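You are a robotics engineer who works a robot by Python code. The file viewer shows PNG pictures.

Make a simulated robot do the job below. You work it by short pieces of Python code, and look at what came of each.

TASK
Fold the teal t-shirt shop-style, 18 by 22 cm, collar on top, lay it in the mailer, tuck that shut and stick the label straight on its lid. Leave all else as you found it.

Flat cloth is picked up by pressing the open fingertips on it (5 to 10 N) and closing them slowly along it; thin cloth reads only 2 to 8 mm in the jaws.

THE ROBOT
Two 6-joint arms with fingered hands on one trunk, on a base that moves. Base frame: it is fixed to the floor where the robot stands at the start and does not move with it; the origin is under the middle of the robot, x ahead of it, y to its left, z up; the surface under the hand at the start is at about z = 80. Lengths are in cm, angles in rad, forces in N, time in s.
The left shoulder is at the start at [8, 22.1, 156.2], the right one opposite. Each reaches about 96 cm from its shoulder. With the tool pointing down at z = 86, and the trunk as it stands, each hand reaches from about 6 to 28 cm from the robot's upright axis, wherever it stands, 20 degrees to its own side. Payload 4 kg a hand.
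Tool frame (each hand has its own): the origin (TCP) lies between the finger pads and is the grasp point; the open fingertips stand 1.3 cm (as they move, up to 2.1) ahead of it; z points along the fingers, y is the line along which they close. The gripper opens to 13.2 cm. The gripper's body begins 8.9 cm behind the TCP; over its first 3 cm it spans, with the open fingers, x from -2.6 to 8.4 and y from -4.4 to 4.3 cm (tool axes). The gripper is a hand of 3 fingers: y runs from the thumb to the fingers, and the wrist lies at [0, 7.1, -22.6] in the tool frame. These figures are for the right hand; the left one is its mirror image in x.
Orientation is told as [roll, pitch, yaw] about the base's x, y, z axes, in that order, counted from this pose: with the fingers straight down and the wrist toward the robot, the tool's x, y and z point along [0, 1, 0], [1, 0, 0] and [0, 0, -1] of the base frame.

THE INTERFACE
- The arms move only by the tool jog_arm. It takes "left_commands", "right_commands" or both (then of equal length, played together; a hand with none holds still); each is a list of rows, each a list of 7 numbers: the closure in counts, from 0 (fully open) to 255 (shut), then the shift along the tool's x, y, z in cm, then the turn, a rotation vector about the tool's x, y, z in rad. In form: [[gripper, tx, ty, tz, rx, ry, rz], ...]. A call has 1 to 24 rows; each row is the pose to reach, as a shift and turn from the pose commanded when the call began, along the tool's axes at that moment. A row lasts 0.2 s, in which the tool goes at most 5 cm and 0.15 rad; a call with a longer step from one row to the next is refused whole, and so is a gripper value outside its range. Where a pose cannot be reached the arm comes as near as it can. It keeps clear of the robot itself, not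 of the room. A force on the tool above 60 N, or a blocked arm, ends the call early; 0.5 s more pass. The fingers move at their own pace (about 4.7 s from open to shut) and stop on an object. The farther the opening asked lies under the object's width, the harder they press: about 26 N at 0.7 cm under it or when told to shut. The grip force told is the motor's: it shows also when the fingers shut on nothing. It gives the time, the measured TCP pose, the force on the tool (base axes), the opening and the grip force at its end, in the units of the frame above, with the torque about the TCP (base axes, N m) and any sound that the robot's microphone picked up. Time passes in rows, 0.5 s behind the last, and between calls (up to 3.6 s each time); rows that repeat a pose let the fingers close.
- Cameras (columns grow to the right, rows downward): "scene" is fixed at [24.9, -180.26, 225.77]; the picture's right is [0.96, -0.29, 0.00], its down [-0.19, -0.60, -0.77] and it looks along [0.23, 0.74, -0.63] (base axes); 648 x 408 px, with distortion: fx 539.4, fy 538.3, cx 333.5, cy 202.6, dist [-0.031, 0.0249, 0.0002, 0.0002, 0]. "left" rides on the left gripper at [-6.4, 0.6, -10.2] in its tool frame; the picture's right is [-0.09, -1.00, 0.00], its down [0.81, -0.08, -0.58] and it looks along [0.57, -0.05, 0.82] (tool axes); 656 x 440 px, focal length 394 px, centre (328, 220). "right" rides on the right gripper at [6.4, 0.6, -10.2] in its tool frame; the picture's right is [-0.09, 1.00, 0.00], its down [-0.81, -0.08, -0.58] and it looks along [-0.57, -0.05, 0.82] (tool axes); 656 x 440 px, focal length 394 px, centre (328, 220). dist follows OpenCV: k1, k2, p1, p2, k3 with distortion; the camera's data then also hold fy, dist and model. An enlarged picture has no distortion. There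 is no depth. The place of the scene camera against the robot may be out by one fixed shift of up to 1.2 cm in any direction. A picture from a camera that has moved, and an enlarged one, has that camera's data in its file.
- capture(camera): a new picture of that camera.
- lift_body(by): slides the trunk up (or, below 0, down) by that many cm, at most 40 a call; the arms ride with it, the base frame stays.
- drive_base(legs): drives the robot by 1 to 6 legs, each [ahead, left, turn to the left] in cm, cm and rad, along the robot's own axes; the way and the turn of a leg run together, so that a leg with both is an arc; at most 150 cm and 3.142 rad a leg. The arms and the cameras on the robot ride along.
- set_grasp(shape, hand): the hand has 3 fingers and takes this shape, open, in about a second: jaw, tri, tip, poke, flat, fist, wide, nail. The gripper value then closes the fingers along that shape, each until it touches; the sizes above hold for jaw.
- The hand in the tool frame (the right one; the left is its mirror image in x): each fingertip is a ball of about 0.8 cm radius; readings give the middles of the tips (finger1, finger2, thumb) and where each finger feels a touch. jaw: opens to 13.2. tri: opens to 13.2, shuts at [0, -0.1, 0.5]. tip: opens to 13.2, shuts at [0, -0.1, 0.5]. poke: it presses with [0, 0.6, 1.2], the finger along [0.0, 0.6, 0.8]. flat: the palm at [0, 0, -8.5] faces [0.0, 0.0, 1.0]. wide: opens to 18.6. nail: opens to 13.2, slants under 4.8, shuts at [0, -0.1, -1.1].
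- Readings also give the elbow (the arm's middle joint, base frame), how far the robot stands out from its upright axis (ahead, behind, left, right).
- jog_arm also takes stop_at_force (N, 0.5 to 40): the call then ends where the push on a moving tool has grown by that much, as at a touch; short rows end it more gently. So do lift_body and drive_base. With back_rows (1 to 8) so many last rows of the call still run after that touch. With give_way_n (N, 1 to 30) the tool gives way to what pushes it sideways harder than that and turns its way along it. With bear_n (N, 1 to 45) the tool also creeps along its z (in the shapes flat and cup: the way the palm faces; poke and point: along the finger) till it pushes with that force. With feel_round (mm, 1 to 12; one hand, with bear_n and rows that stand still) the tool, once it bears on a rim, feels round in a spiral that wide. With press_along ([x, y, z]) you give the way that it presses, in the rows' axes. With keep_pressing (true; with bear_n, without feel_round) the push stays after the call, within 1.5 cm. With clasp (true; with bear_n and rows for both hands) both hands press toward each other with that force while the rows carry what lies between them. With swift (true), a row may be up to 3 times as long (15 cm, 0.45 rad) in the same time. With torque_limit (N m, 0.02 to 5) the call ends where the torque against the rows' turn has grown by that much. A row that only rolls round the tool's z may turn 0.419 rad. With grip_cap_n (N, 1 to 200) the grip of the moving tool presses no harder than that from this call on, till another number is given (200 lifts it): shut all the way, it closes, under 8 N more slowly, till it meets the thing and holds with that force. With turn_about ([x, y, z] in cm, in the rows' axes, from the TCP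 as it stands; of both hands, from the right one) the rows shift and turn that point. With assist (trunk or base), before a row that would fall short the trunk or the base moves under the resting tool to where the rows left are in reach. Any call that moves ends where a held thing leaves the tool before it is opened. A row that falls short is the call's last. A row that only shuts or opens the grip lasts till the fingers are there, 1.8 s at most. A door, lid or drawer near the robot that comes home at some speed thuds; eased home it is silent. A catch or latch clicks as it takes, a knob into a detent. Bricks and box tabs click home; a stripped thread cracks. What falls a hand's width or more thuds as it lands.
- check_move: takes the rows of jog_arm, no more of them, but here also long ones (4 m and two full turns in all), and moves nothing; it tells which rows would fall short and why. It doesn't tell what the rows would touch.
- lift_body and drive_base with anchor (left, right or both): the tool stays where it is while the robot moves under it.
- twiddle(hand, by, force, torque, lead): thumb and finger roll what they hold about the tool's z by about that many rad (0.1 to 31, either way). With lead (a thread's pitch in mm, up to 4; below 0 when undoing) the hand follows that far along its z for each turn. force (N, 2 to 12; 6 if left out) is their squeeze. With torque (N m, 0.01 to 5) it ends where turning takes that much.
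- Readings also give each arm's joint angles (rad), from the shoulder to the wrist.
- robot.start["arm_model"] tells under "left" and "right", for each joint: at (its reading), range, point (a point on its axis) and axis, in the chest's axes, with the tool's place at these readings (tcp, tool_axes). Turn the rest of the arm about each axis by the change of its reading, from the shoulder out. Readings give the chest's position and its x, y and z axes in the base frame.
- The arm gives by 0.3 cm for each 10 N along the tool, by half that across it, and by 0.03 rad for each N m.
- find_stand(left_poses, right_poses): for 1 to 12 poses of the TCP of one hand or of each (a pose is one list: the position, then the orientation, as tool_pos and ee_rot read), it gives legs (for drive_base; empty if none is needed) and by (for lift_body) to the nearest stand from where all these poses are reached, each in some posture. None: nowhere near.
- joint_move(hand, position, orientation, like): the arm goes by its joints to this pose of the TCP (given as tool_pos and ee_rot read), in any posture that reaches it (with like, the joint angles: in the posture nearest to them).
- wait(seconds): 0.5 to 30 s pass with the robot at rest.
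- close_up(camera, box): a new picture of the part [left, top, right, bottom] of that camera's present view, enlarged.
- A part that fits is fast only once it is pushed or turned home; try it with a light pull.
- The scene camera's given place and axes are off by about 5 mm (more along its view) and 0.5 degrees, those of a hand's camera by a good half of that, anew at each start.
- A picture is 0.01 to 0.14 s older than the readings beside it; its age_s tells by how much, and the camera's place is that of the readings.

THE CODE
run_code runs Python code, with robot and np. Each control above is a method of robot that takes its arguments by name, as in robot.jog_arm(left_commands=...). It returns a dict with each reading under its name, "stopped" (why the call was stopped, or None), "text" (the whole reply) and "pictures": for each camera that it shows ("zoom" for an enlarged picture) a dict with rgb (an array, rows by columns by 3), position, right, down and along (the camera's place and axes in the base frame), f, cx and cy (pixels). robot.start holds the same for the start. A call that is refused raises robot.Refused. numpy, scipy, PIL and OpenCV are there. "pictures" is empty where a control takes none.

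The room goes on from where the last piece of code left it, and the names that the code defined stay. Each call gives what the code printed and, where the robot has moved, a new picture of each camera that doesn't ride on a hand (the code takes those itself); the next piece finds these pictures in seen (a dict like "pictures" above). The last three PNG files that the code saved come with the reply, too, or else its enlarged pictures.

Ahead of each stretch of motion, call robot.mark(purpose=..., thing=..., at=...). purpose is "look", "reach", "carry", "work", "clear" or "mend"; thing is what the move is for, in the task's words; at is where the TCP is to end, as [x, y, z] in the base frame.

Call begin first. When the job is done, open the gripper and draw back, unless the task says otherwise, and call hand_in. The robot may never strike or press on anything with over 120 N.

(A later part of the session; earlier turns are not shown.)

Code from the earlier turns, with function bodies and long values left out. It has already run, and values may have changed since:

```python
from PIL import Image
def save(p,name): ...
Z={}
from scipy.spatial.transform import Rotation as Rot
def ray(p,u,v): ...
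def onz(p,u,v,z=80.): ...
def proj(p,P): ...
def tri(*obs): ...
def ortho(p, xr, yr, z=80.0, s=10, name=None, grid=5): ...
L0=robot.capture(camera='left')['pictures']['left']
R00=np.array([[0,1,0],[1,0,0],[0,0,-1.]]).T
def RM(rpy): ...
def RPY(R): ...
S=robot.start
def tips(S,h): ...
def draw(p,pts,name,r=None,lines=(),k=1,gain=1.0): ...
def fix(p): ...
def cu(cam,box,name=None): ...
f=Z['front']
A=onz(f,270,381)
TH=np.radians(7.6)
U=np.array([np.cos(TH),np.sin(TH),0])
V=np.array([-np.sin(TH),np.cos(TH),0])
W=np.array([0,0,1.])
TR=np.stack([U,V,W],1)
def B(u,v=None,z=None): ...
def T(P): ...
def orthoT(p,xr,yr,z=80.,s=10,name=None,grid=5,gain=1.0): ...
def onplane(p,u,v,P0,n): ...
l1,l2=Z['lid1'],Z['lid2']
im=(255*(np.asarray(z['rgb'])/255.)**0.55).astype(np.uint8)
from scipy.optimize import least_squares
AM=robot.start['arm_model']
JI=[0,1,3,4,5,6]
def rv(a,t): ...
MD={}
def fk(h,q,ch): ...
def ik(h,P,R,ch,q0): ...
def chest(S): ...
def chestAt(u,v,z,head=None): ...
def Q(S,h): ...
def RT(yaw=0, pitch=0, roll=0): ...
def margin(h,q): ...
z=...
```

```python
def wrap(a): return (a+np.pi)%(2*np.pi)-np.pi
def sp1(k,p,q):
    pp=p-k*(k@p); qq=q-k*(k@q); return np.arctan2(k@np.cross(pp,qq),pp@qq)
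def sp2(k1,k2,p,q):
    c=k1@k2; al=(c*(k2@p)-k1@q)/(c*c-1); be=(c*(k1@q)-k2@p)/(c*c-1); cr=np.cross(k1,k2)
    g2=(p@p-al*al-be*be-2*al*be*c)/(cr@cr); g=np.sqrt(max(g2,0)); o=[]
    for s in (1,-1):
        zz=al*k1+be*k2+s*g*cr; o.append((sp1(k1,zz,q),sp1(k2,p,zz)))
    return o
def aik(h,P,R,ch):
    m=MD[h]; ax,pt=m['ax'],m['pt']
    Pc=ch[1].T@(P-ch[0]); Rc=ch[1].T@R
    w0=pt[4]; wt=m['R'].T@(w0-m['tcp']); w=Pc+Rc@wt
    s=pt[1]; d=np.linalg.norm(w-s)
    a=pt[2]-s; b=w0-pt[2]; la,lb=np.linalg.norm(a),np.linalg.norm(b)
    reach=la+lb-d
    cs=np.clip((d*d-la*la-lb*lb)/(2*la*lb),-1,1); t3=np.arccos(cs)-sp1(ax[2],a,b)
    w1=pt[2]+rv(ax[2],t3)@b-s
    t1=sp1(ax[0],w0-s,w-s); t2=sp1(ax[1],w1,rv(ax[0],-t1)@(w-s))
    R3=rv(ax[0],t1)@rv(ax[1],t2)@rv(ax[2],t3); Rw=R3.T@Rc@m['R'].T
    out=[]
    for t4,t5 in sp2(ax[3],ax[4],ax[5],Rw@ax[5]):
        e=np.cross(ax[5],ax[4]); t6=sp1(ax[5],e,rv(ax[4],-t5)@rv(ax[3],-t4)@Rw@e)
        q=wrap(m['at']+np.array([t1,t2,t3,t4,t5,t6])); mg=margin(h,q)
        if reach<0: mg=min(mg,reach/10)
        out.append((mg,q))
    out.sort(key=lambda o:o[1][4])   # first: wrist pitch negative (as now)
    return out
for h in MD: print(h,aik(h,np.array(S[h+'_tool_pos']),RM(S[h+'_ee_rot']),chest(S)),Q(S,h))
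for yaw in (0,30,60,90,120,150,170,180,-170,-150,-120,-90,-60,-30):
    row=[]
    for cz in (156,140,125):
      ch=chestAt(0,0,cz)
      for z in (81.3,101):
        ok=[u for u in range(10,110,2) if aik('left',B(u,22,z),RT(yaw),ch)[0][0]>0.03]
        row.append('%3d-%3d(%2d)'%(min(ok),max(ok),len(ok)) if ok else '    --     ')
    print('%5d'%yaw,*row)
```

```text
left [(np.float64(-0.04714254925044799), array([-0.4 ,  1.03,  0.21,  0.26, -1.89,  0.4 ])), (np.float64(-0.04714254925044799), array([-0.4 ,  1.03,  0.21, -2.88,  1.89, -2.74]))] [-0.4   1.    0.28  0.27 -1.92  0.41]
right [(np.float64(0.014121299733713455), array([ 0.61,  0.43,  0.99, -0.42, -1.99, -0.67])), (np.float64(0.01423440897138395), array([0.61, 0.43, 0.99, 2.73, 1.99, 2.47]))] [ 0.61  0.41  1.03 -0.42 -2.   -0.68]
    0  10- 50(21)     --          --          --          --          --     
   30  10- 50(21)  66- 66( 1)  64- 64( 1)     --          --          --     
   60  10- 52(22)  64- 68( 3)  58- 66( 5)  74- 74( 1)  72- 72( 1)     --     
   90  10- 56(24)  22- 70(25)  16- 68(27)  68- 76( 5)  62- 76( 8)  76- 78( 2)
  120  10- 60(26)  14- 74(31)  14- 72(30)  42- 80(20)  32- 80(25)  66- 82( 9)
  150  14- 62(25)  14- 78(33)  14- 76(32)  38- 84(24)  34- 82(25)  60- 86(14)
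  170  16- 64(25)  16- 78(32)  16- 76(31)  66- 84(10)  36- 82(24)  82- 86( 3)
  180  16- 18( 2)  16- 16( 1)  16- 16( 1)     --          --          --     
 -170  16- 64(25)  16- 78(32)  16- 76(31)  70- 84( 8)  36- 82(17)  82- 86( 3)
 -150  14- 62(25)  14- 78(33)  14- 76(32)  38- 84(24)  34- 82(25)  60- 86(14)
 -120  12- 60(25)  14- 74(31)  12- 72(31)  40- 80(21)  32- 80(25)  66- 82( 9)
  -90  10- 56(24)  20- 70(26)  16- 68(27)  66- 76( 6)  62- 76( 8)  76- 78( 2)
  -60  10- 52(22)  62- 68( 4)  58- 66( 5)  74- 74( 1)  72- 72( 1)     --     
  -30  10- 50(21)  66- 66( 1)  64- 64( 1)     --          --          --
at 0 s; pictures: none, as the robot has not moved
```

```python
from scipy.interpolate import PchipInterpolator
ST=dict(robot.start); GR={'left':0,'right':0}; LOG=[]
def upd(r):
    for k,v in r.items():
        if k!='pictures': ST[k]=v
    LOG.append({k:v for k,v in r.items() if k!='pictures'}); return r
def pose(h): return np.array(ST[h+'_tool_pos'],float),RM(ST[h+'_ee_rot'])
def ang(R):
    # back to (yaw,pitch,roll) of RT
    a=Rot.from_matrix(TR.T@R@R00.T).as_euler('zyx',degrees=True); return np.array([a[0],-a[1],a[2]])
def show(hs=('left','right')):
    print('t',ST['t'],'stopped',ST.get('stopped'),'chest',T(ST['chest position']))
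    for h in hs:
        P,R=pose(h); print(h,T(P),ang(R).round(1),'w',ST[h+'_width'],'g',ST[h+'_grip_force'],'F',T(ST[h+'_ft_force']),'q',Q(ST,h))
def rows(h,poses,grips=None,ref=None):
    P0,R0=ref or pose(h); n=len(poses)
    g=np.broadcast_to(GR[h] if grips is None else grips,(n,))
    return [[float(np.clip(round(float(gi)),0,255))]+[float(x) for x in np.r_[R0.T@(P-P0),Rot.from_matrix(R0.T@R).as_rotvec()]] for (P,R),gi in zip(poses,g)]
def ease(n,a=0.2):
    t=np.linspace(0,1,400); v=np.minimum(1,np.minimum(t,1-t)/a+0.15) if a>0 else np.ones_like(t); s=np.r_[0,np.cumsum((v[1:]+v[:-1])/2)]; s/=s[-1]
    return np.interp(np.arange(1,n+1)/n,t,s)
def path(h,way,n,ts=None,a=0.2,start=None):
    # way: list of (u,v,z,yaw,pitch,roll) in table axes
    if start is None:
        P,R=pose(h); s0=np.r_[T(P),ang(R)]; s0[3]+=360*round((way[0][3]-s0[3])/360)
    else: s0=np.array(start,float)
    K=np.vstack([s0,np.array(way,float)]); ts=np.linspace(0,1,len(K)) if ts is None else np.r_[0,ts]
    X=PchipInterpolator(ts,K)(ease(n,a))
    return [(B(x[:3]),RT(*x[3:])) for x in X]
def steps(h,ps):
    p=[pose(h)]+list(ps)
    return max(np.linalg.norm(b[0]-a[0]) for a,b in zip(p,p[1:])),max(Rot.from_matrix(a[1].T@b[1]).magnitude() for a,b in zip(p,p[1:]))
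def feas(h,ps,ch=None,verbose=False):
    ch=ch or chest(ST); o=[aik(h,P,R,ch)[0] for P,R in ps]
    if verbose:
        for (m,q),(P,R) in zip(o,ps): print(T(P),'%.2f'%m,q)
    return np.array([m for m,q in o])
def cmds(L=None,R=None,gl=None,gr=None):
    k={}
    if L is not None: k['left_commands']=rows('left',L,gl)
    if R is not None: k['right_commands']=rows('right',R,gr)
    return k
def check(L=None,R=None,gl=None,gr=None):
    r=robot.check_move(**cmds(L,R,gl,gr)); print(r['text']); return r
def jog(**k):
    r=upd(robot.jog_arm(**k))
    for h in GR:
        if h+'_commands' in k: GR[h]=k[h+'_commands'][-1][0]
    return r
def go(L=None,R=None,gl=None,gr=None,**kw):
    return jog(**cmds(L,R,gl,gr),**kw)
def cap(c,name=None):
    p=robot.capture(camera=c)['pictures'][c]
    if c=='scene': p=fix(p)
    if name: save(p,name)
    return p
show()
Lp=path('left',[(60,20.3,103,165,0,0)],24,a=0.08)
Rp=path('right',[(44,-46,98,-65,0,0),(60,-17.3,103,-160,0,0)],24,ts=[0.38,1],a=0.08)
print(steps('left',Lp),steps('right',Rp)); print(feas('left',Lp),feas('right',Rp))
check(Lp,Rp)
for cz in (148,144,141,138):
    ch=chest(ST); ch=(np.r_[ch[0][:2],cz],ch[1])
    for h,v,yw in (('left',20.3,165),('right',-17.3,-160)):
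        print(cz,h,feas(h,[(B(u,v,z),RT(yw,p)) for u,z,p in ((60,81.3,0),(69,101,0),(69,101,20),(60,91,20),(51,82,20),(51,82,40),(69,81.3,0),(53,101,0),(53,101,-20),(60,92,-20),(70,82,-20),(70,82,-40))],ch))
```

```text
t 0.0 stopped None chest [  0.46  -0.3  156.18]
left [ 60.42 -11.39 102.68] [-7.6 -0.1  0.1] w 13.19 g 0.0 F [0. 0. 0.] q [-0.4   1.    0.28  0.27 -1.92  0.41]
right [ 36.5  -57.4   92.34] [-7.6 -0.1  0.1] w 13.19 g 0.2 F [0. 0. 0.] q [ 0.61  0.41  1.03 -0.42 -2.   -0.68]
(np.float64(1.401697728645057), 0.1332197693224799) (np.float64(2.706697559784774), 0.11901146563968767)
[-0.01  0.01 -0.02 -0.02 -0.01  0.02  0.05  0.09  0.13  0.18  0.23  0.28
  0.34  0.39  0.45  0.51  0.56  0.61  0.65  0.55  0.44  0.32  0.21  0.16] [-0.01 -0.07 -0.13 -0.18 -0.21 -0.24 -0.24 -0.24 -0.21 -0.17 -0.12 -0.06
  0.01  0.09  0.18  0.27  0.37  0.46  0.56  0.65  0.58  0.41  0.24  0.16]
left hand would fall short: row 2, 3, 4, 5, 6, 7 (row 2: joint 5 at its end (1 is at the shoulder); short by 0.5 cm and 0.035 rad; another posture of the arm reaches the last pose; with assist the robot looks for a place from which the rows are in reach)
right hand would fall short: row 1, 2, 3, 4, 5, 6, 7, 8, 9, 10, 11, 12, 13, 14, 15, 16, 17, 18, 19, 20, 21, 22, 23, 24 (row 1: joint 5 at its end (1 is at the shoulder); short by 0.4 cm and 0.017 rad; another posture of the arm reaches the last pose; with assist the robot looks for a place from which the rows are in reach)
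left fingertips at the last pose, as now bent (base frame): [[49.3, 30.4, 102.6], [49.0, 28.0, 102.6], [63.9, 27.3, 102.8]]
right fingertips at the last pose, as now bent (base frame): [[55.6, -13.6, 102.6], [54.5, -11.4, 102.6], [68.3, -5.6, 102.7]]
148 left [ 0.27  0.14  0.23  0.34  0.6   0.58  0.31  0.13  0.06  0.12 -0.18 -0.94]
148 right [ 0.28  0.17  0.25  0.3   0.41  0.3  -0.03  0.11  0.05  0.14 -0.69 -1.46]
144 left [ 0.23  0.12  0.2   0.29  0.48  0.75  0.26  0.1   0.04  0.1   0.22 -0.73]
144 right [ 0.24  0.15  0.22  0.26  0.32  0.9   0.33  0.09  0.03  0.11 -0.48 -1.27]
141 left [ 0.21  0.11  0.18  0.26  0.41  0.72  0.23  0.08  0.03  0.08  0.18 -0.59]
141 right [ 0.21  0.13  0.2   0.23  0.28  0.87  0.28  0.07  0.02  0.09 -0.33 -1.13]
138 left [ 0.19  0.09  0.16  0.23  0.36  0.66  0.2   0.07  0.01  0.07  0.15 -0.45]
138 right [ 0.19  0.12  0.18  0.21  0.25  0.75  0.24  0.06 -0.    0.08 -0.2  -1.  ]
at 0 s; pictures: scene
```

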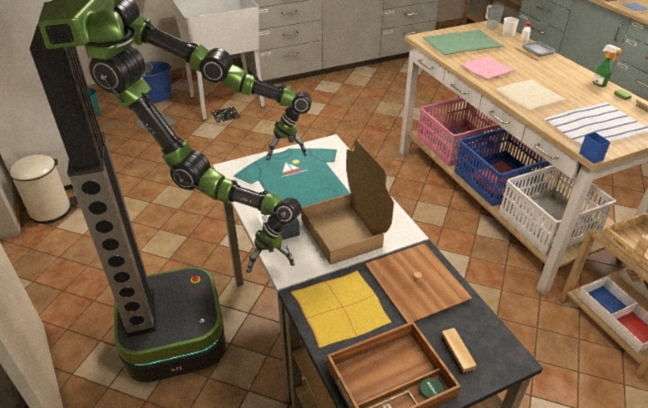

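```python
Lp=path('left',[(60,-2,102.7,45,10,0),(60,20.3,101,165,0,0)],24,ts=[0.3,1],a=0.08)
Rp=path('right',[(44,-47,97.5,-55,24,0),(60,-17.3,101,-160,0,0)],24,ts=[0.33,1],a=0.08)
print(steps('left',Lp),steps('right',Rp)); print(feas('left',Lp),feas('right',Rp))
c=check(Lp,Rp)
if 'short' not in c['text']:
    robot.mark(purpose='reach',thing='teal t-shirt, near fold line',at=[float(x) for x in B(60,20.3,81.3)])
    g=np.linspace(10,150,24)
    r=go(Lp,Rp,g,g); print(r['text']); show()
    L1=cap('left','a.png'); R1=cap('right','b.png')
    Z['a1']=cu('scene',[205,115,445,295],'c.png')
```

```text
(np.float64(1.431869398736309), 0.14055548008168048) (np.float64(2.493595664089176), 0.1414116205409027)
[ 0.06 -0.02 -0.03 -0.01  0.03  0.07  0.12  0.17  0.22  0.28  0.34  0.4
  0.46  0.52  0.58  0.64  0.7   0.75  0.71  0.6   0.47  0.35  0.23  0.18] [-0.   -0.04 -0.06 -0.07 -0.08 -0.07 -0.06 -0.04 -0.01  0.03  0.08  0.15
  0.23  0.31  0.4   0.5   0.6   0.7   0.79  0.86  0.71  0.48  0.27  0.18]
left hand would fall short: row 2, 3, 4, 5, 6, 7, 8 (row 2: joint 5 at its end (1 is at the shoulder); short by 1.1 cm and 0.105 rad; another posture of the arm reaches the last pose; with assist the robot looks for a place from which the rows are in reach)
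right hand would fall short: row 2, 3, 4, 5, 6, 7, 8, 9, 10, 11, 12, 13, 14, 15, 16, 17, 18, 19, 20, 21, 22, 23, 24 (row 2: joint 5 at its end (1 is at the shoulder); short by 1.7 cm and 0.122 rad; another posture of the arm reaches the last pose; with assist the robot looks for a place from which the rows are in reach)
left fingertips at the last pose, as now bent (base frame): [[49.3, 30.4, 100.6], [49.0, 28.0, 100.6], [63.9, 27.3, 100.8]]
right fingertips at the last pose, as now bent (base frame): [[55.6, -13.6, 100.6], [54.5, -11.5, 100.6], [68.3, -5.6, 100.7]]
at 0 s; pictures: scene
```

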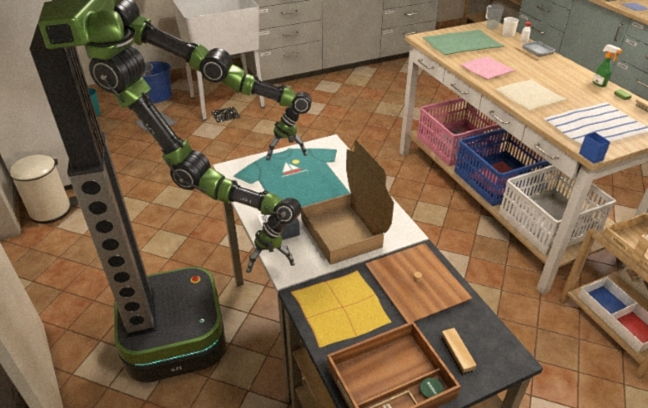

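```python
def jpath(h,way,n,ts=None,a=0.1,ch=None,q0=None):
    ch=ch or chest(ST); q0=Q(ST,h) if q0 is None else q0
    P0,R0=pose(h); Pm,Rm,_=fk(h,q0,ch); dP=P0-Pm; dR=Rot.from_matrix(R0@Rm.T).as_rotvec()
    K=[q0]+[aik(h,B(w[:3])-dP,RT(*w[3:]),ch)[0][1] for w in way]
    ts=np.linspace(0,1,len(K)) if ts is None else np.r_[0,ts]
    f=PchipInterpolator(ts,np.array(K)); s=np.linspace(0,1,200); ps=[fk(h,f(x),ch)[:2] for x in s]
    d=np.r_[0,np.cumsum([max(np.linalg.norm(b[0]-a_[0])/5,Rot.from_matrix(a_[1].T@b[1]).magnitude()/0.15) for a_,b in zip(ps,ps[1:])])]
    out=[]
    for e in ease(n,a):
        x=np.interp(e*d[-1],d,s); P,R,_=fk(h,f(x),ch); out.append((P+dP,Rot.from_rotvec(dR*(1-e)).as_matrix()@R))
    return out
def plist(ps,k=2):
    for P,R in ps[k-1::k]: print(T(P),ang(R).round(0))
Lp=jpath('left',[(60,20.3,101,165,0,0)],24,a=0.08)
Rp=jpath('right',[(60,-17.3,101,-160,0,0)],24,a=0.08)
print(steps('left',Lp),steps('right',Rp)); plist(Lp); plist(Rp)
c=check(Lp,Rp)
```

```text
(np.float64(2.521580598195607), 0.1394537907803525) (np.float64(3.6117620208751373), 0.1410315981781624)
[ 62.61  -8.96 101.55] [1. 4. 4.]
[ 65.23  -4.99 100.23] [16.  8. 10.]
[66.93 -0.91 99.31] [32. 10. 15.]
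[67.75  3.11 98.69] [48. 10. 21.]
[67.78  6.88 98.27] [64.  8. 24.]
[67.17 10.27 98.01] [80.  5. 26.]
[66.09 13.18 97.9 ] [95.  1. 25.]
[64.74 15.55 97.95] [111.  -2.  23.]
[63.3  17.41 98.24] [126.  -4.  18.]
[61.91 18.79 98.87] [141.  -4.  12.]
[60.69 19.79 99.97] [156.  -3.   5.]
[ 60.    20.29 101.  ] [165.   0.  -0.]
[ 39.48 -58.06  92.47] [-13.   3.  -8.]
[ 43.82 -58.45  93.32] [-25.   7. -20.]
[ 47.63 -57.96  94.71] [-38.  10. -31.]
[ 50.75 -56.53  96.27] [-54.  10. -39.]
[ 53.14 -54.14  97.66] [-70.   9. -45.]
[ 54.9  -50.82  98.66] [-86.   6. -47.]
[ 56.22 -46.61  99.18] [-101.    3.  -45.]
[ 57.26 -41.53  99.33] [-116.   -0.  -39.]
[ 58.17 -35.66  99.34] [-130.   -2.  -31.]
[ 58.98 -29.11  99.52] [-143.   -2.  -21.]
[ 59.67 -22.06 100.18] [-154.   -1.   -8.]
[ 60.  -17.3 101. ] [-160.    0.   -0.]
every row is in reach
left fingertips at the last pose, as now bent (base frame): [[49.3, 30.4, 100.6], [49.0, 28.0, 100.6], [63.9, 27.3, 100.8]]
right fingertips at the last pose, as now bent (base frame): [[55.6, -13.6, 100.6], [54.5, -11.5, 100.6], [68.3, -5.6, 100.7]]
at 0 s; pictures: scene
```

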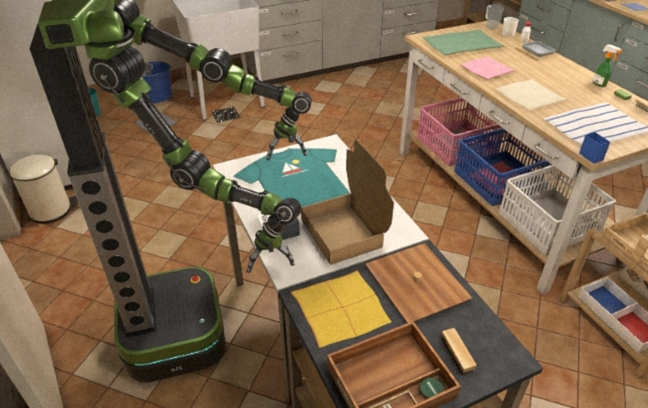

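```python
def mark(p,t,at): robot.mark(purpose=p,thing=t,at=[round(float(x),1) for x in B(at)])
mark('reach','teal t-shirt, near fold line',(60,20.3,81.3))
g=np.linspace(10,150,24)
r=go(Lp,Rp,g,g); print(r['text']); show()
L1=cap('left','a.png'); R1=cap('right','b.png')
Z['a1']=cu('scene',[205,115,445,295],'c.png')
```

```text
t: 6.2
left_tool_pos: [56.47, 28.3, 101.18]
left_ee_rot: [0.002, 0.002, 3.009]
left_ft_force: [4.7, 0.7, -1.7]
left_moment: [-0.15, 0.78, 0.13]
left_width: 5.41
left_grip_force: 0.0
left_shape: jaw
left_fingertips: [[-1.16, 3.54, 0.44], [1.17, 3.44, 0.52], [-0.01, -3.58, 0.45]]
left_joint angles: [0.173, 0.103, 0.0, 1.712, 0.216, -1.145, 2.815]
left_elbow: [15.5, 23.4, 119.3]
right_tool_pos: [61.63, -9.11, 101.08]
right_ee_rot: [0.005, 0.003, -2.66]
right_ft_force: [0.1, 0.8, 6.5]
right_moment: [-0.13, 0.17, 0.0]
right_width: 5.44
right_grip_force: 0.1
right_shape: jaw
right_fingertips: [[1.24, 3.47, 0.53], [-1.16, 3.49, 0.52], [-0.01, -3.7, 0.42]]
right_joint angles: [-0.204, 0.269, 0.0, 1.491, 0.197, -1.082, 2.831]
right_elbow: [21.3, -19.3, 121.1]
left joints allow a turn about the tool's z of: [1.571, 0.0]
right joints allow a turn about the tool's z of: [0.0, -1.92]
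trunk travel left (down, up): [-81.4, 2.6]
robot x, y, heading: [0.09, 0.34, -0.004]
stands out: [68.0, 29.0, 37.0, 30.0]
chest position: [0.38, 0.05, 156.18]
chest axes: [[1.0, 0.0, -0.0024], [0.0, 1.0, -0.0003], [0.0024, 0.0003, 1.0]]
t 6.2 stopped None chest [  0.38  -0.   156.18]
left [ 59.72  20.58 101.18] [164.8   0.1  -0.1] w 5.41 g 0.0 F [ 4.75  0.07 -1.7 ] q [ 0.17  0.1   1.71  0.22 -1.15  2.81]
right [ 59.88 -17.18 101.08] [-160.     0.3   -0.2] w 5.44 g 0.1 F [0.2  0.78 6.5 ] q [-0.2   0.27  1.49  0.2  -1.08  2.83]
at 6 s; pictures: scene, a.png, b.png, c.png
```

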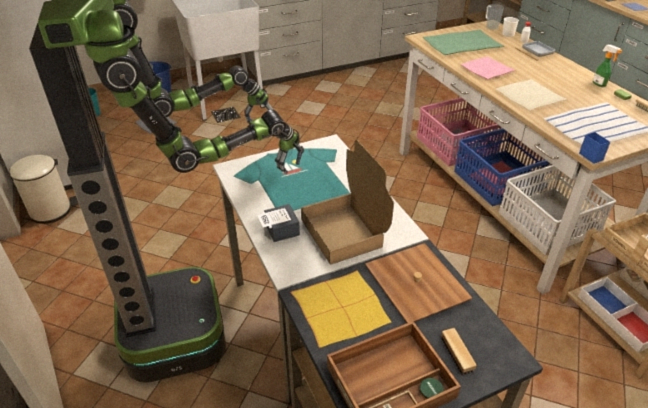

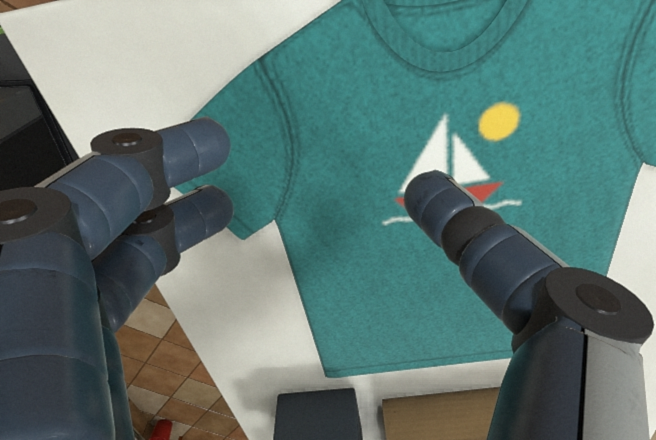

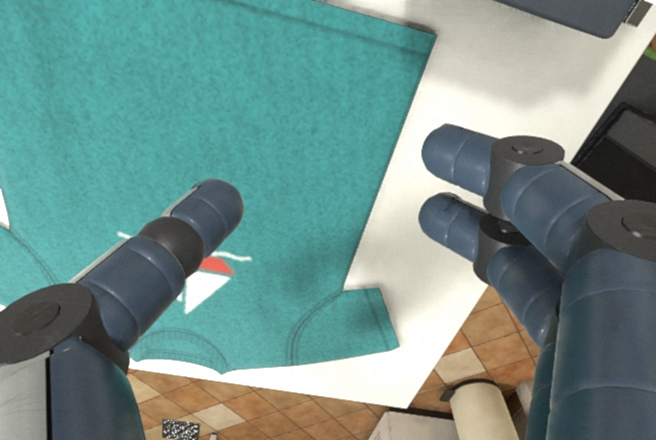

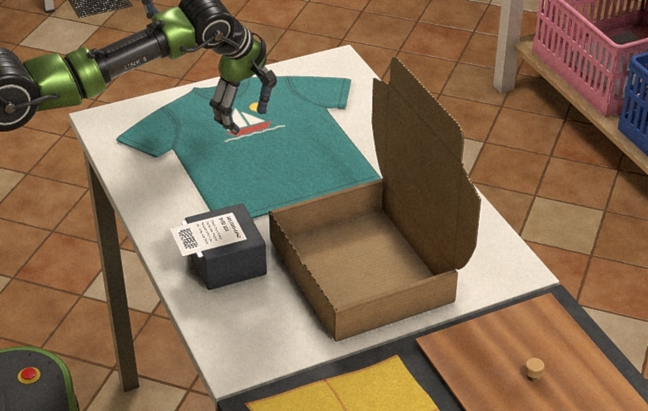

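```python
orthoT(L1,(35,100),(-35,30),z=80.1,s=12,name='a.png')
orthoT(R1,(35,100),(-35,30),z=80.1,s=12,name='b.png')
Z['lab']=cu('scene',[248,195,318,248],'c.png')
print('hem near',tri((L1,325,377),(R1,436,34)),T(tri((L1,325,377),(R1,436,34))[0]))
X,e=tri((L1,275,219),(R1,344,290),(L0,409,224)); print('armpit',T(X),e)
X,e=tri((L1,243,239),(R1,380,288),(L0,448,208)); print('cuff',T(X),e)
X,e=tri((L1,499,121),(L0,220,277)); print('sun',T(X),e)
```

```text
hem near (array([ 54.64, -13.16,  80.07]), [0.22, 0.22]) [ 52.42 -20.27  80.07]
armpit [52.27  6.24 80.11] [0.24, 0.27, 0.51]
cuff [48.6   4.54 80.29] [0.26, 0.3, 0.54]
sun [73.14 12.56 80.1 ] [0.43, 0.43]
at 6 s; pictures: a.png, b.png, c.png
```

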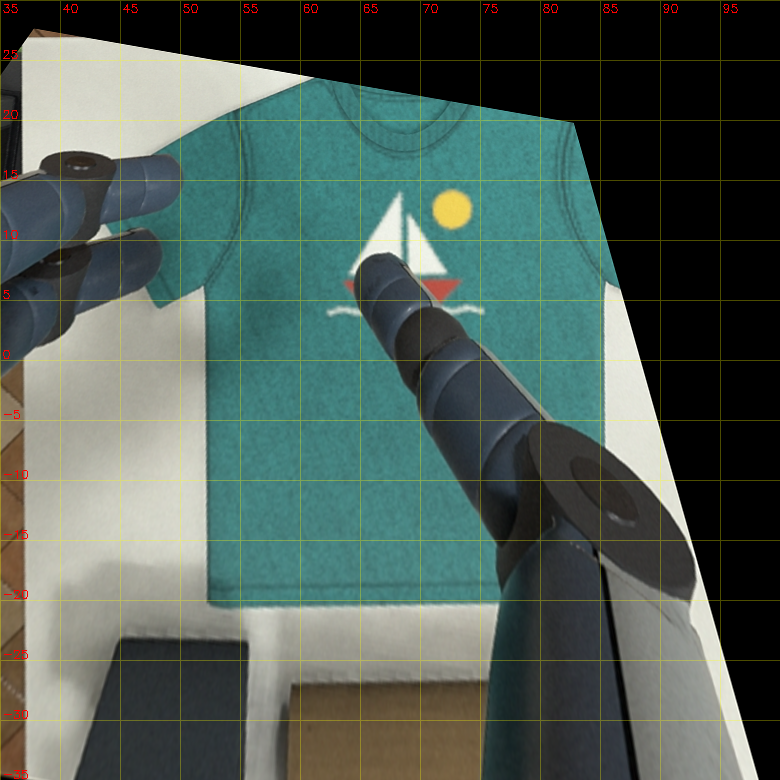

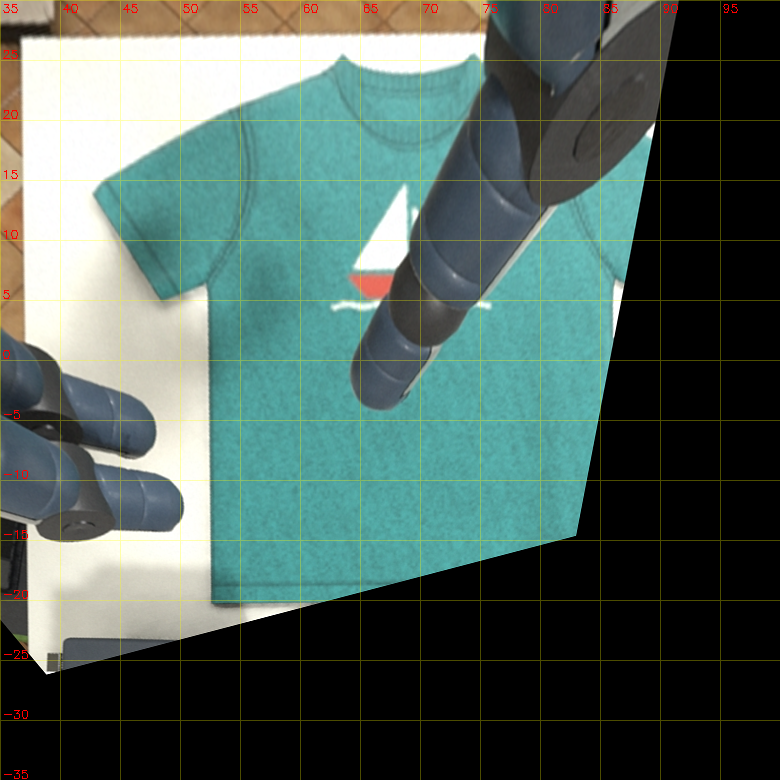

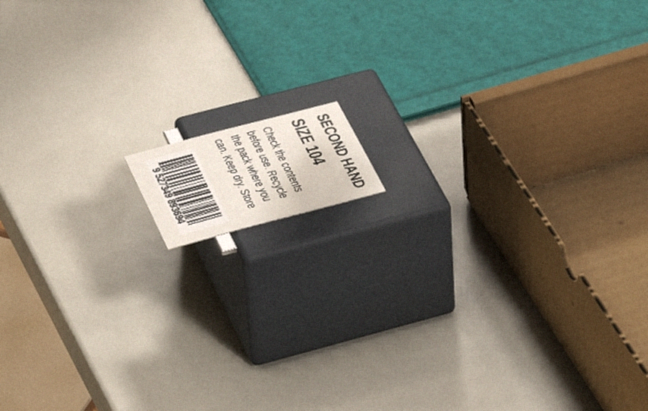

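```python
a=cu('scene',[255,110,330,180]); 
P,R=pose('right')
ln=[[P+R@np.array([0,y,z]) for y in (-8,8)] for z in (0,-4,-8,-12)]+[[P+R@np.array([0,y,z]) for z in (2,-14)] for y in (-8,-4,0,4,8)]
draw(a,tips(ST,'right'),'a.png',r=0.8,lines=ln,k=2,gain=1.4)
lb=Z['lab']
print('block base',T(onz(lb,254,364)),T(onz(lb,455,311)))
for hh in (86.5,87,87.5,88): print(hh,T(onz(lb,249,256,hh)),T(onz(lb,453,203,hh)),T(onz(lb,376,69,hh)), T(onz(R1,616,38,hh)))
for hh in (87,87.5,88): print('label',hh,[T(onz(lb,u,v,hh))[:2] for u,v in ((124,156),(167,250),(385,192),(337,101))])
r=upd(robot.wait(seconds=0.5)); show()
```

```text
block base [ 45.09 -34.3   80.  ] [ 55.79 -34.89  80.  ]
86.5 [ 45.59 -33.52  86.5 ] [ 56.29 -34.05  86.5 ] [ 56.62 -22.47  86.5 ] [ 44.28 -23.37  86.5 ]
87 [ 45.43 -34.06  87.  ] [ 56.1  -34.59  87.  ] [ 56.42 -23.05  87.  ] [ 44.63 -23.37  87.  ]
87.5 [ 45.28 -34.6   87.5 ] [ 55.9  -35.13  87.5 ] [ 56.23 -23.63  87.5 ] [ 44.97 -23.37  87.5 ]
88 [ 45.12 -35.14  88.  ] [ 55.71 -35.67  88.  ] [ 56.03 -24.21  88.  ] [ 45.32 -23.38  88.  ]
label 87 [array([ 42.24, -24.2 ]), array([ 41.89, -31.93]), array([ 53.3 , -32.37]), array([ 53.65, -24.65])]
label 87.5 [array([ 42.1 , -24.78]), array([ 41.75, -32.48]), array([ 53.11, -32.92]), array([ 53.46, -25.22])]
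label 88 [array([ 41.95, -25.36]), array([ 41.6 , -33.03]), array([ 52.93, -33.47]), array([ 53.27, -25.79])]
t 6.7 stopped None chest [  0.39   0.01 156.18]
left [ 59.71  20.59 101.17] [164.8  -0.   -0.1] w 5.41 g 0.0 F [ 4.9  -0.35 -1.7 ] q [ 0.17  0.1   1.71  0.22 -1.15  2.81]
right [ 59.88 -17.18 101.06] [-160.     0.3   -0.2] w 5.44 g 0.1 F [1.06 0.36 7.1 ] q [-0.2   0.27  1.49  0.2  -1.08  2.83]
at 7 s; pictures: scene, a.png
```

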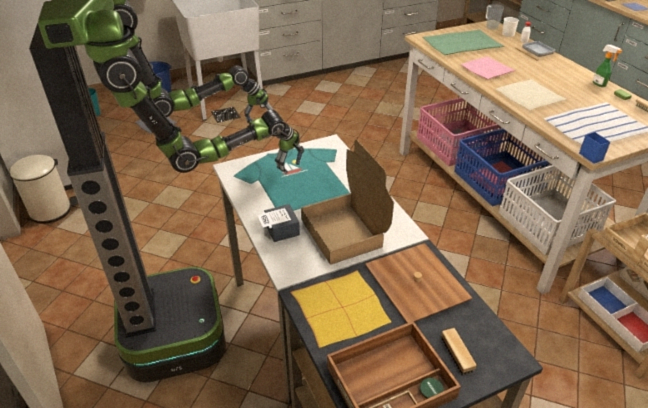

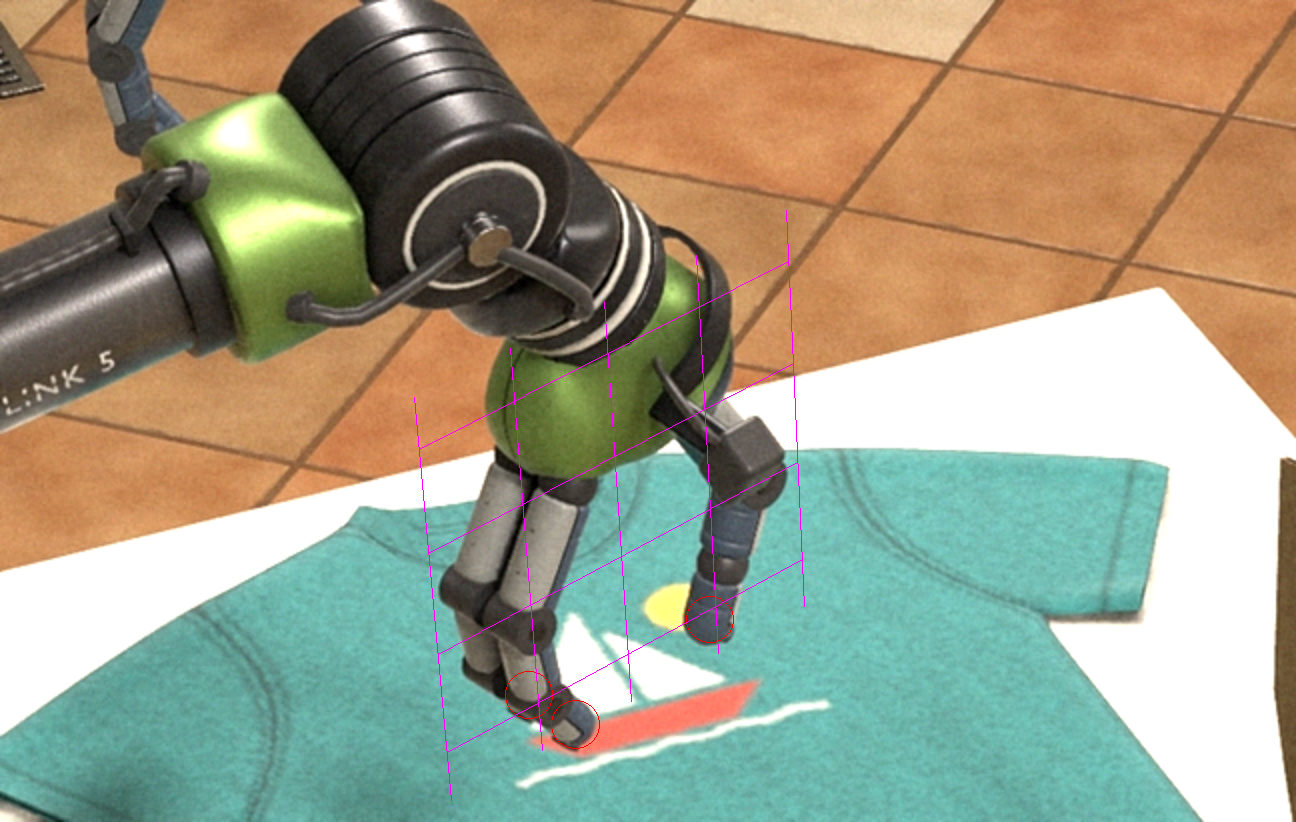

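```python
mark('reach','teal t-shirt, near fold line',(59.9,19.3,81.3))
r=upd(robot.lift_body(by=-11)); show()
Lp=path('left',[(59.9,19.3,82.6,167,0,0)],6); Rp=path('right',[(59.9,-17.3,82.6,-162,0,0)],6)
r=go(Lp,Rp,168,168); show()
F0={h:np.array(ST[h+'_ft_force']) for h in GR}
L2=cap('left','a.png'); R2=cap('right','b.png')
def rel(h,d,n=1,g=None,hold=0):
    P,R=pose(h); d=R.T@B(d); g=GR[h] if g is None else g
    return [[g]+[float(x) for x in d*min(1,(i+1)/n)]+[0,0,0] for i in range(n+hold)]
r=jog(left_commands=rel('left',(0,0,-1.8),9),right_commands=rel('right',(0,0,-1.8),9),stop_at_force=5); print(r['text']); show()
for h in GR: print(h,np.array(ST[h+'_ft_force'])-F0[h])
```

```text
t 8.6 stopped None chest [  0.38   0.01 145.2 ]
left [59.7  20.51 90.24] [164.8   0.1  -0.1] w 5.41 g 0.1 F [ 4.45  0.11 -0.9 ] q [ 0.17  0.1   1.71  0.21 -1.15  2.82]
right [ 59.85 -17.22  90.15] [-160.1    0.2   -0.1] w 5.44 g 0.1 F [1.22 1.55 6.6 ] q [-0.2   0.27  1.49  0.2  -1.09  2.83]
t 10.4 stopped None chest [  0.35   0.01 145.2 ]
left [59.82 19.36 82.51] [167.    0.1  -0. ] w 4.51 g 0.0 F [ 4.74 -0.73 -0.2 ] q [ 0.14  0.1   1.49  0.19 -0.91  2.85]
right [ 59.84 -17.29  82.58] [-161.8   -0.3   -0.1] w 4.35 g 0.0 F [1.18 1.26 7.1 ] q [-0.21  0.28  1.26  0.2  -0.87  2.82]
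t: 12.6
left_tool_pos: [56.86, 27.1, 81.54]
left_ee_rot: [0.002, 0.002, 3.047]
left_ft_force: [-0.8, -0.9, 2.7]
left_moment: [0.06, -0.01, -0.01]
left_width: 4.54
left_grip_force: 0.1
left_shape: jaw
left_fingertips: [[-1.18, 2.94, 0.4], [1.17, 3.09, 0.45], [0.04, -3.1, 0.34]]
left_joint angles: [0.136, 0.108, 0.0, 1.454, 0.194, -0.883, 2.841]
left_elbow: [15.7, 23.1, 108.3]
right_tool_pos: [61.75, -9.17, 81.56]
right_ee_rot: [0.0, -0.009, -2.691]
right_ft_force: [-1.4, 0.0, 2.4]
right_moment: [-0.04, -0.07, -0.02]
right_width: 4.57
right_grip_force: 0.1
right_shape: jaw
right_fingertips: [[1.2, 3.02, 0.48], [-1.21, 3.13, 0.5], [-0.03, -3.28, 0.44]]
right_joint angles: [-0.206, 0.293, 0.0, 1.21, 0.208, -0.836, 2.81]
right_elbow: [22.2, -19.1, 110.4]
left joints allow a turn about the tool's z of: [2.618, 0.0]
right joints allow a turn about the tool's z of: [0.0, -1.92]
trunk travel left (down, up): [-70.5, 13.5]
robot x, y, heading: [0.09, 0.34, -0.004]
stands out: [69.0, 29.0, 36.0, 30.0]
chest position: [0.31, 0.04, 145.19]
chest axes: [[1.0, 0.0, -0.0021], [0.0, 1.0, -0.0003], [0.0021, 0.0003, 1.0]]
stopped in row 8 (right hand): the force on the tool changed by as much as was asked; the commanded pose now lies on the row's line, as far along as the tool got
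t 12.6 stopped stopped in row 8 (right hand): the force on the tool changed by as much as was asked; the commanded pose now lies on the row's line, as far along as the tool got chest [  0.31  -0.   145.19]
left [59.94 19.34 81.54] [167.    0.1  -0.1] w 4.54 g 0.1 F [-0.91 -0.79  2.7 ] q [ 0.14  0.11  1.45  0.19 -0.88  2.84]
right [ 59.99 -17.26  81.56] [-161.8   -0.5   -0.2] w 4.57 g 0.1 F [-1.39  0.19  2.4 ] q [-0.21  0.29  1.21  0.21 -0.84  2.81]
left [-5.6 -0.8  2.9]
right [-2.4 -1.4 -4.7]
at 13 s; pictures: scene, a.png, b.png
```

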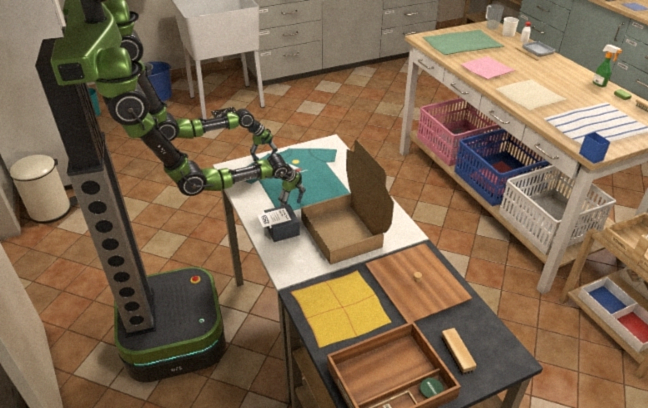

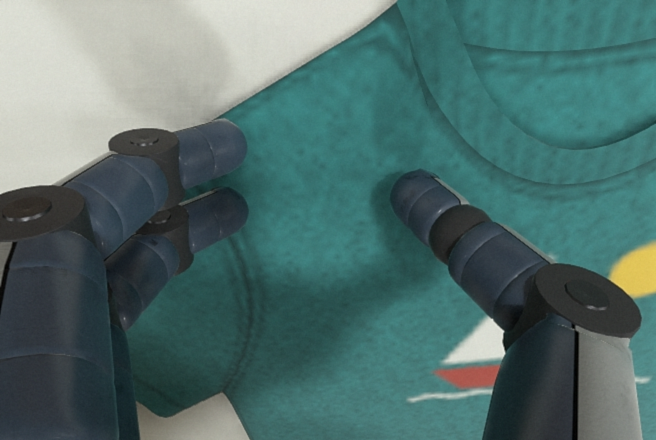

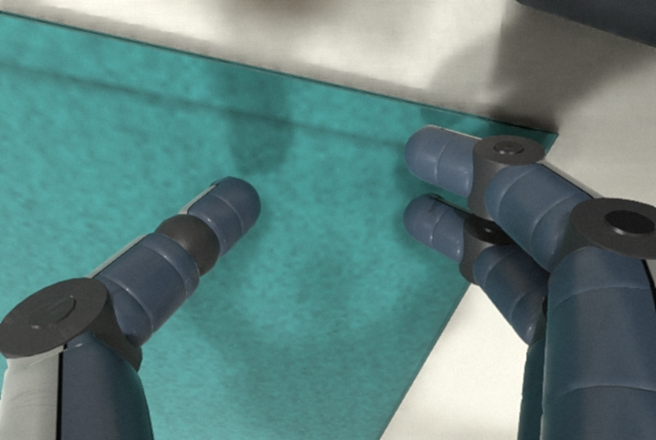

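```python
mark('work','teal t-shirt, pinch the near fold line',(59.9,19.3,81.3))
def pinch_rows(g0,pre=4,post=3,step=7.5):
    n=int(np.ceil((255-g0)/step)); gs=[g0]*pre+list(np.round(np.linspace(g0,255,n+1)[1:]))+[255]*post
    return [[float(g),0,0,0,0,0,0] for g in gs]
pr=pinch_rows(168); print(len(pr))
r=jog(left_commands=pr,right_commands=pr,bear_n=7); print(r['text']); show()
L3=cap('left','a.png'); R3=cap('right','b.png'); z=cu('scene',[228,135,365,230],'c.png')
```

```text
19
t: 19.8
left_tool_pos: [56.81, 27.08, 81.26]
left_ee_rot: [0.0, 0.005, 3.047]
left_ft_force: [-0.6, 0.0, 5.6]
left_mean force: [-0.28, 0.07, 6.3]
left_moment: [0.08, -0.06, -0.01]
left_width: 1.12
left_grip_force: 26.2
left_shape: jaw
left_fingertips: [[-1.22, 0.85, 0.26], [1.18, 0.78, 0.34], [-0.04, -0.76, 0.05]]
left_joint angles: [0.134, 0.108, 0.0, 1.442, 0.194, -0.869, 2.84]
left_elbow: [15.8, 23.1, 108.3]
right_tool_pos: [61.69, -9.19, 81.22]
right_ee_rot: [0.002, -0.002, -2.691]
right_ft_force: [-1.7, -0.6, 7.6]
right_mean force: [-0.57, 0.11, 6.28]
right_moment: [0.03, -0.1, -0.01]
right_width: 1.04
right_grip_force: 26.1
right_shape: jaw
right_fingertips: [[1.16, 0.63, 0.23], [-1.26, 0.66, 0.18], [0.03, -0.54, -0.09]]
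right_joint angles: [-0.206, 0.293, 0.0, 1.197, 0.215, -0.819, 2.803]
right_elbow: [22.1, -19.1, 110.4]
left joints allow a turn about the tool's z of: [5.934, 0.0]
right joints allow a turn about the tool's z of: [0.0, -1.745]
trunk travel left (down, up): [-70.5, 13.5]
robot x, y, heading: [0.09, 0.34, -0.004]
stands out: [67.0, 29.0, 36.0, 30.0]
chest position: [0.16, 0.04, 145.21]
chest axes: [[1.0, 0.0, -0.001], [0.0, 1.0, -0.0002], [0.001, 0.0002, 1.0]]
t 19.8 stopped None chest [  0.16   0.02 145.21]
left [59.89 19.33 81.26] [167.    0.3  -0.1] w 1.12 g 26.2 F [-0.59  0.08  5.6 ] q [ 0.13  0.11  1.44  0.19 -0.87  2.84]
right [ 59.93 -17.27  81.22] [-161.8   -0.1   -0.1] w 1.04 g 26.1 F [-1.76 -0.37  7.6 ] q [-0.21  0.29  1.2   0.21 -0.82  2.8 ]
at 20 s; pictures: scene, a.png, b.png, c.png
```

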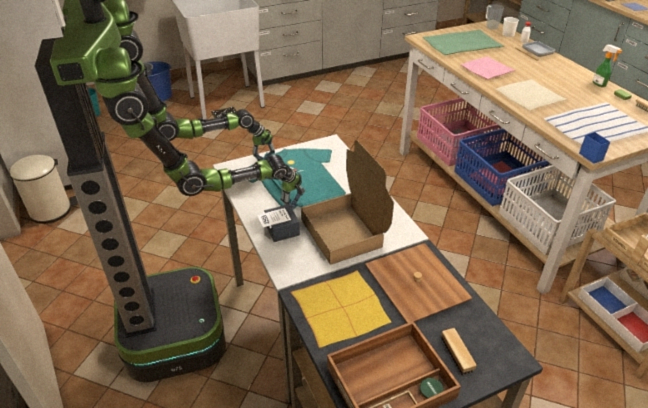

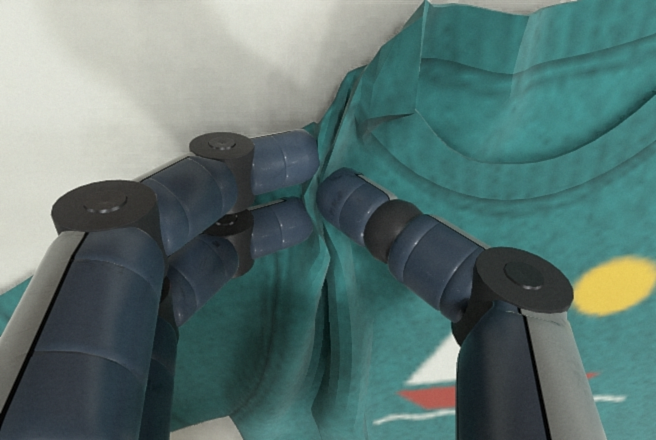

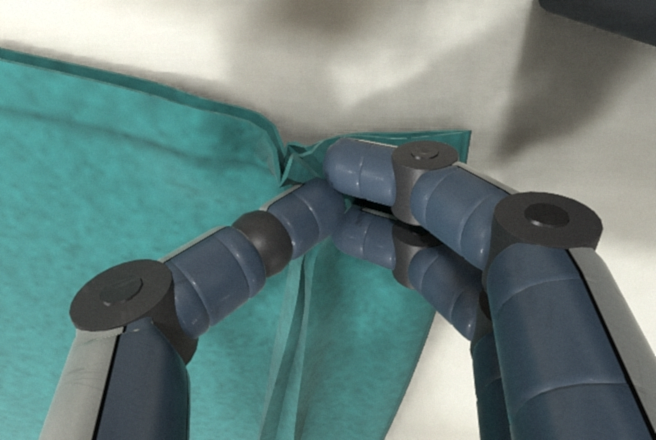

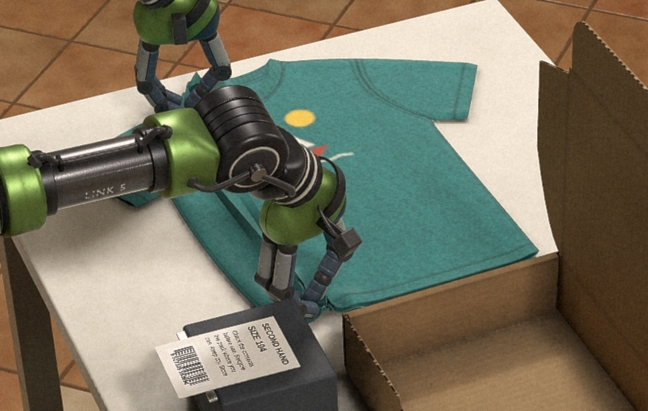

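```python
a=cu('right',[220,90,480,290],'a.png'); b=cu('left',[230,30,450,300],'b.png'); c=cu('scene',[270,185,325,220],'c.png')
```

```text
at 20 s; pictures: a.png, b.png, c.png
```

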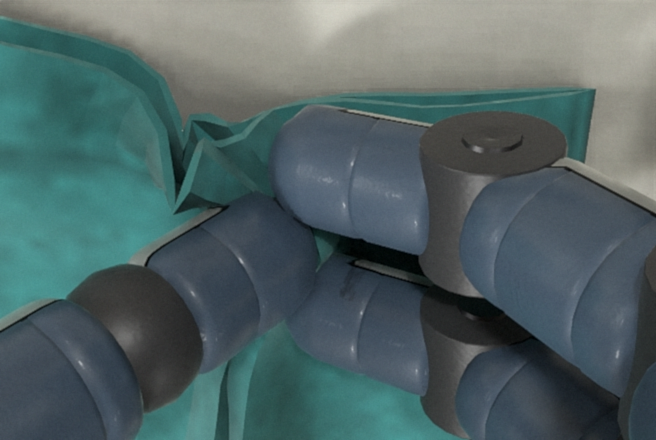

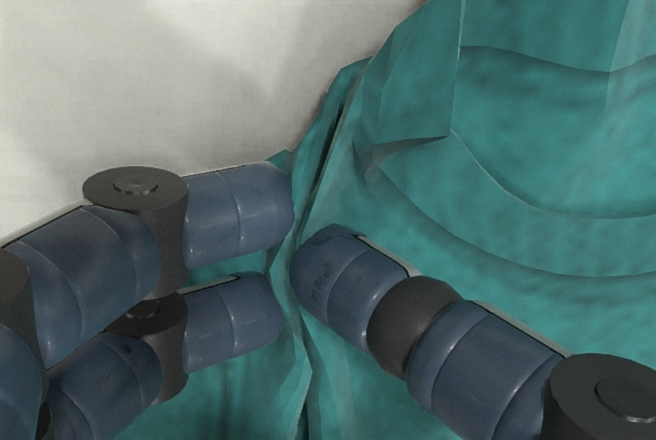

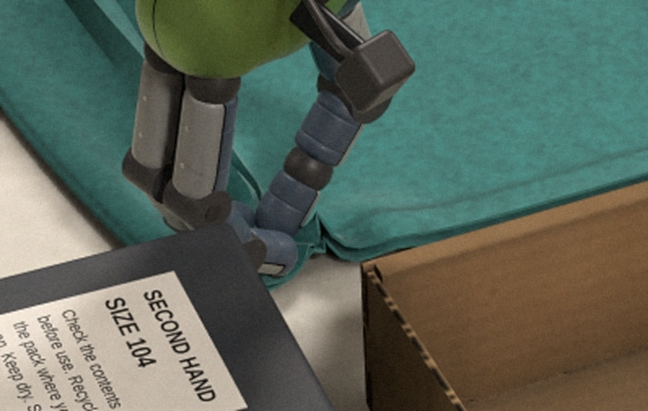

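```python
mark('work','teal t-shirt, fold the near side under',(68,19.3,99))
Lp=path('left',[(60.2,19.3,84,167,0,0),(62,19.5,88.5,167,0,0)],7); Rp=path('right',[(60.2,-17.3,84,-162,0,0),(62,-17.5,88.5,-162,0,0)],7)
r=go(Lp,Rp); show()
L3=cap('left','a.png'); R3=cap('right','b.png'); z=cu('scene',[228,135,365,230],'c.png')
```

```text
t 21.9 stopped None chest [  0.38  -0.   145.2 ]
left [62.   19.53 88.17] [167.   -0.5   0.1] w 0.95 g 26.3 F [ 0.37 -0.25 -1.1 ] q [ 0.14  0.16  1.58  0.17 -1.07  2.88]
right [ 61.93 -17.52  88.17] [-161.8   -0.2   -0.1] w 0.24 g 26.4 F [-0.32  0.65 -1.  ] q [-0.2   0.33  1.35  0.19 -1.01  2.84]
at 22 s; pictures: scene, a.png, b.png, c.png
```

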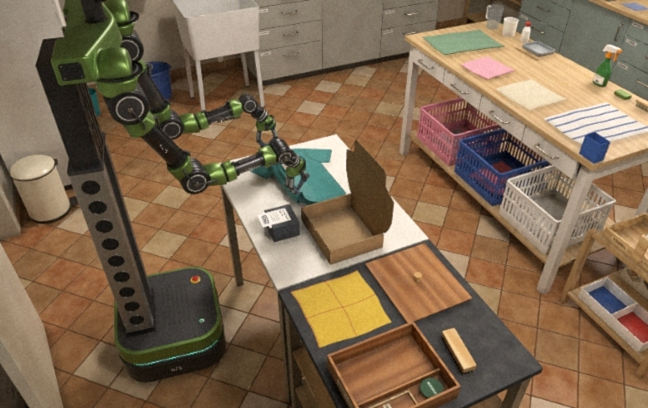

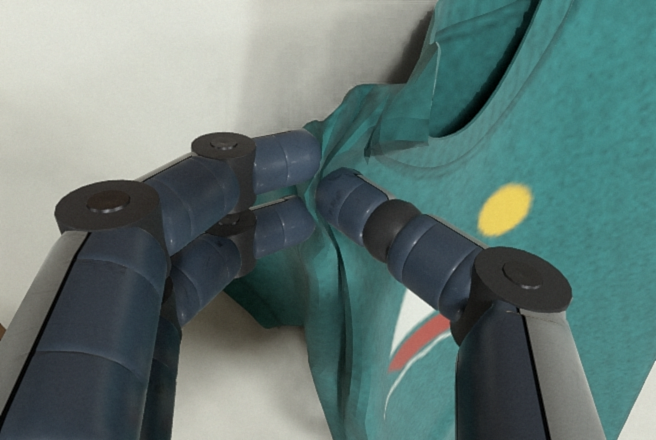

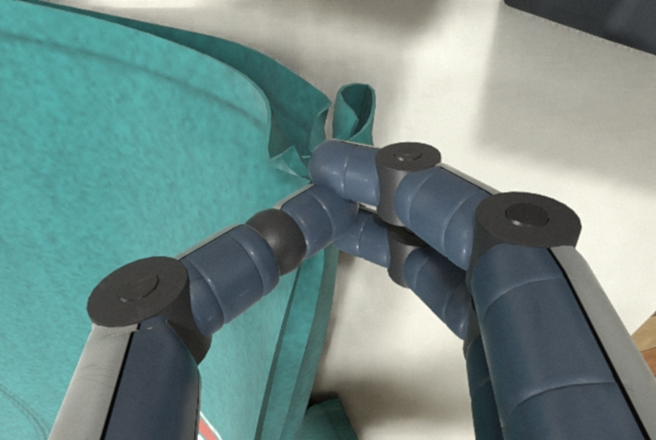

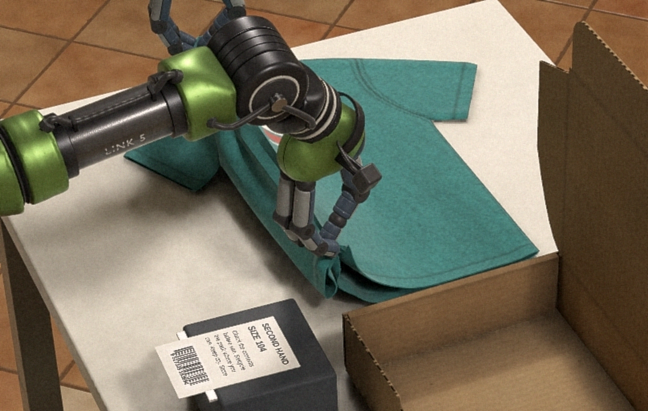

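```python
a=cu('right',[180,20,440,220],'a.png'); c=cu('scene',[275,175,335,212],'c.png'); b=cu('scene',[235,140,315,200],'b.png')
```

```text
at 22 s; pictures: a.png, c.png, b.png
```

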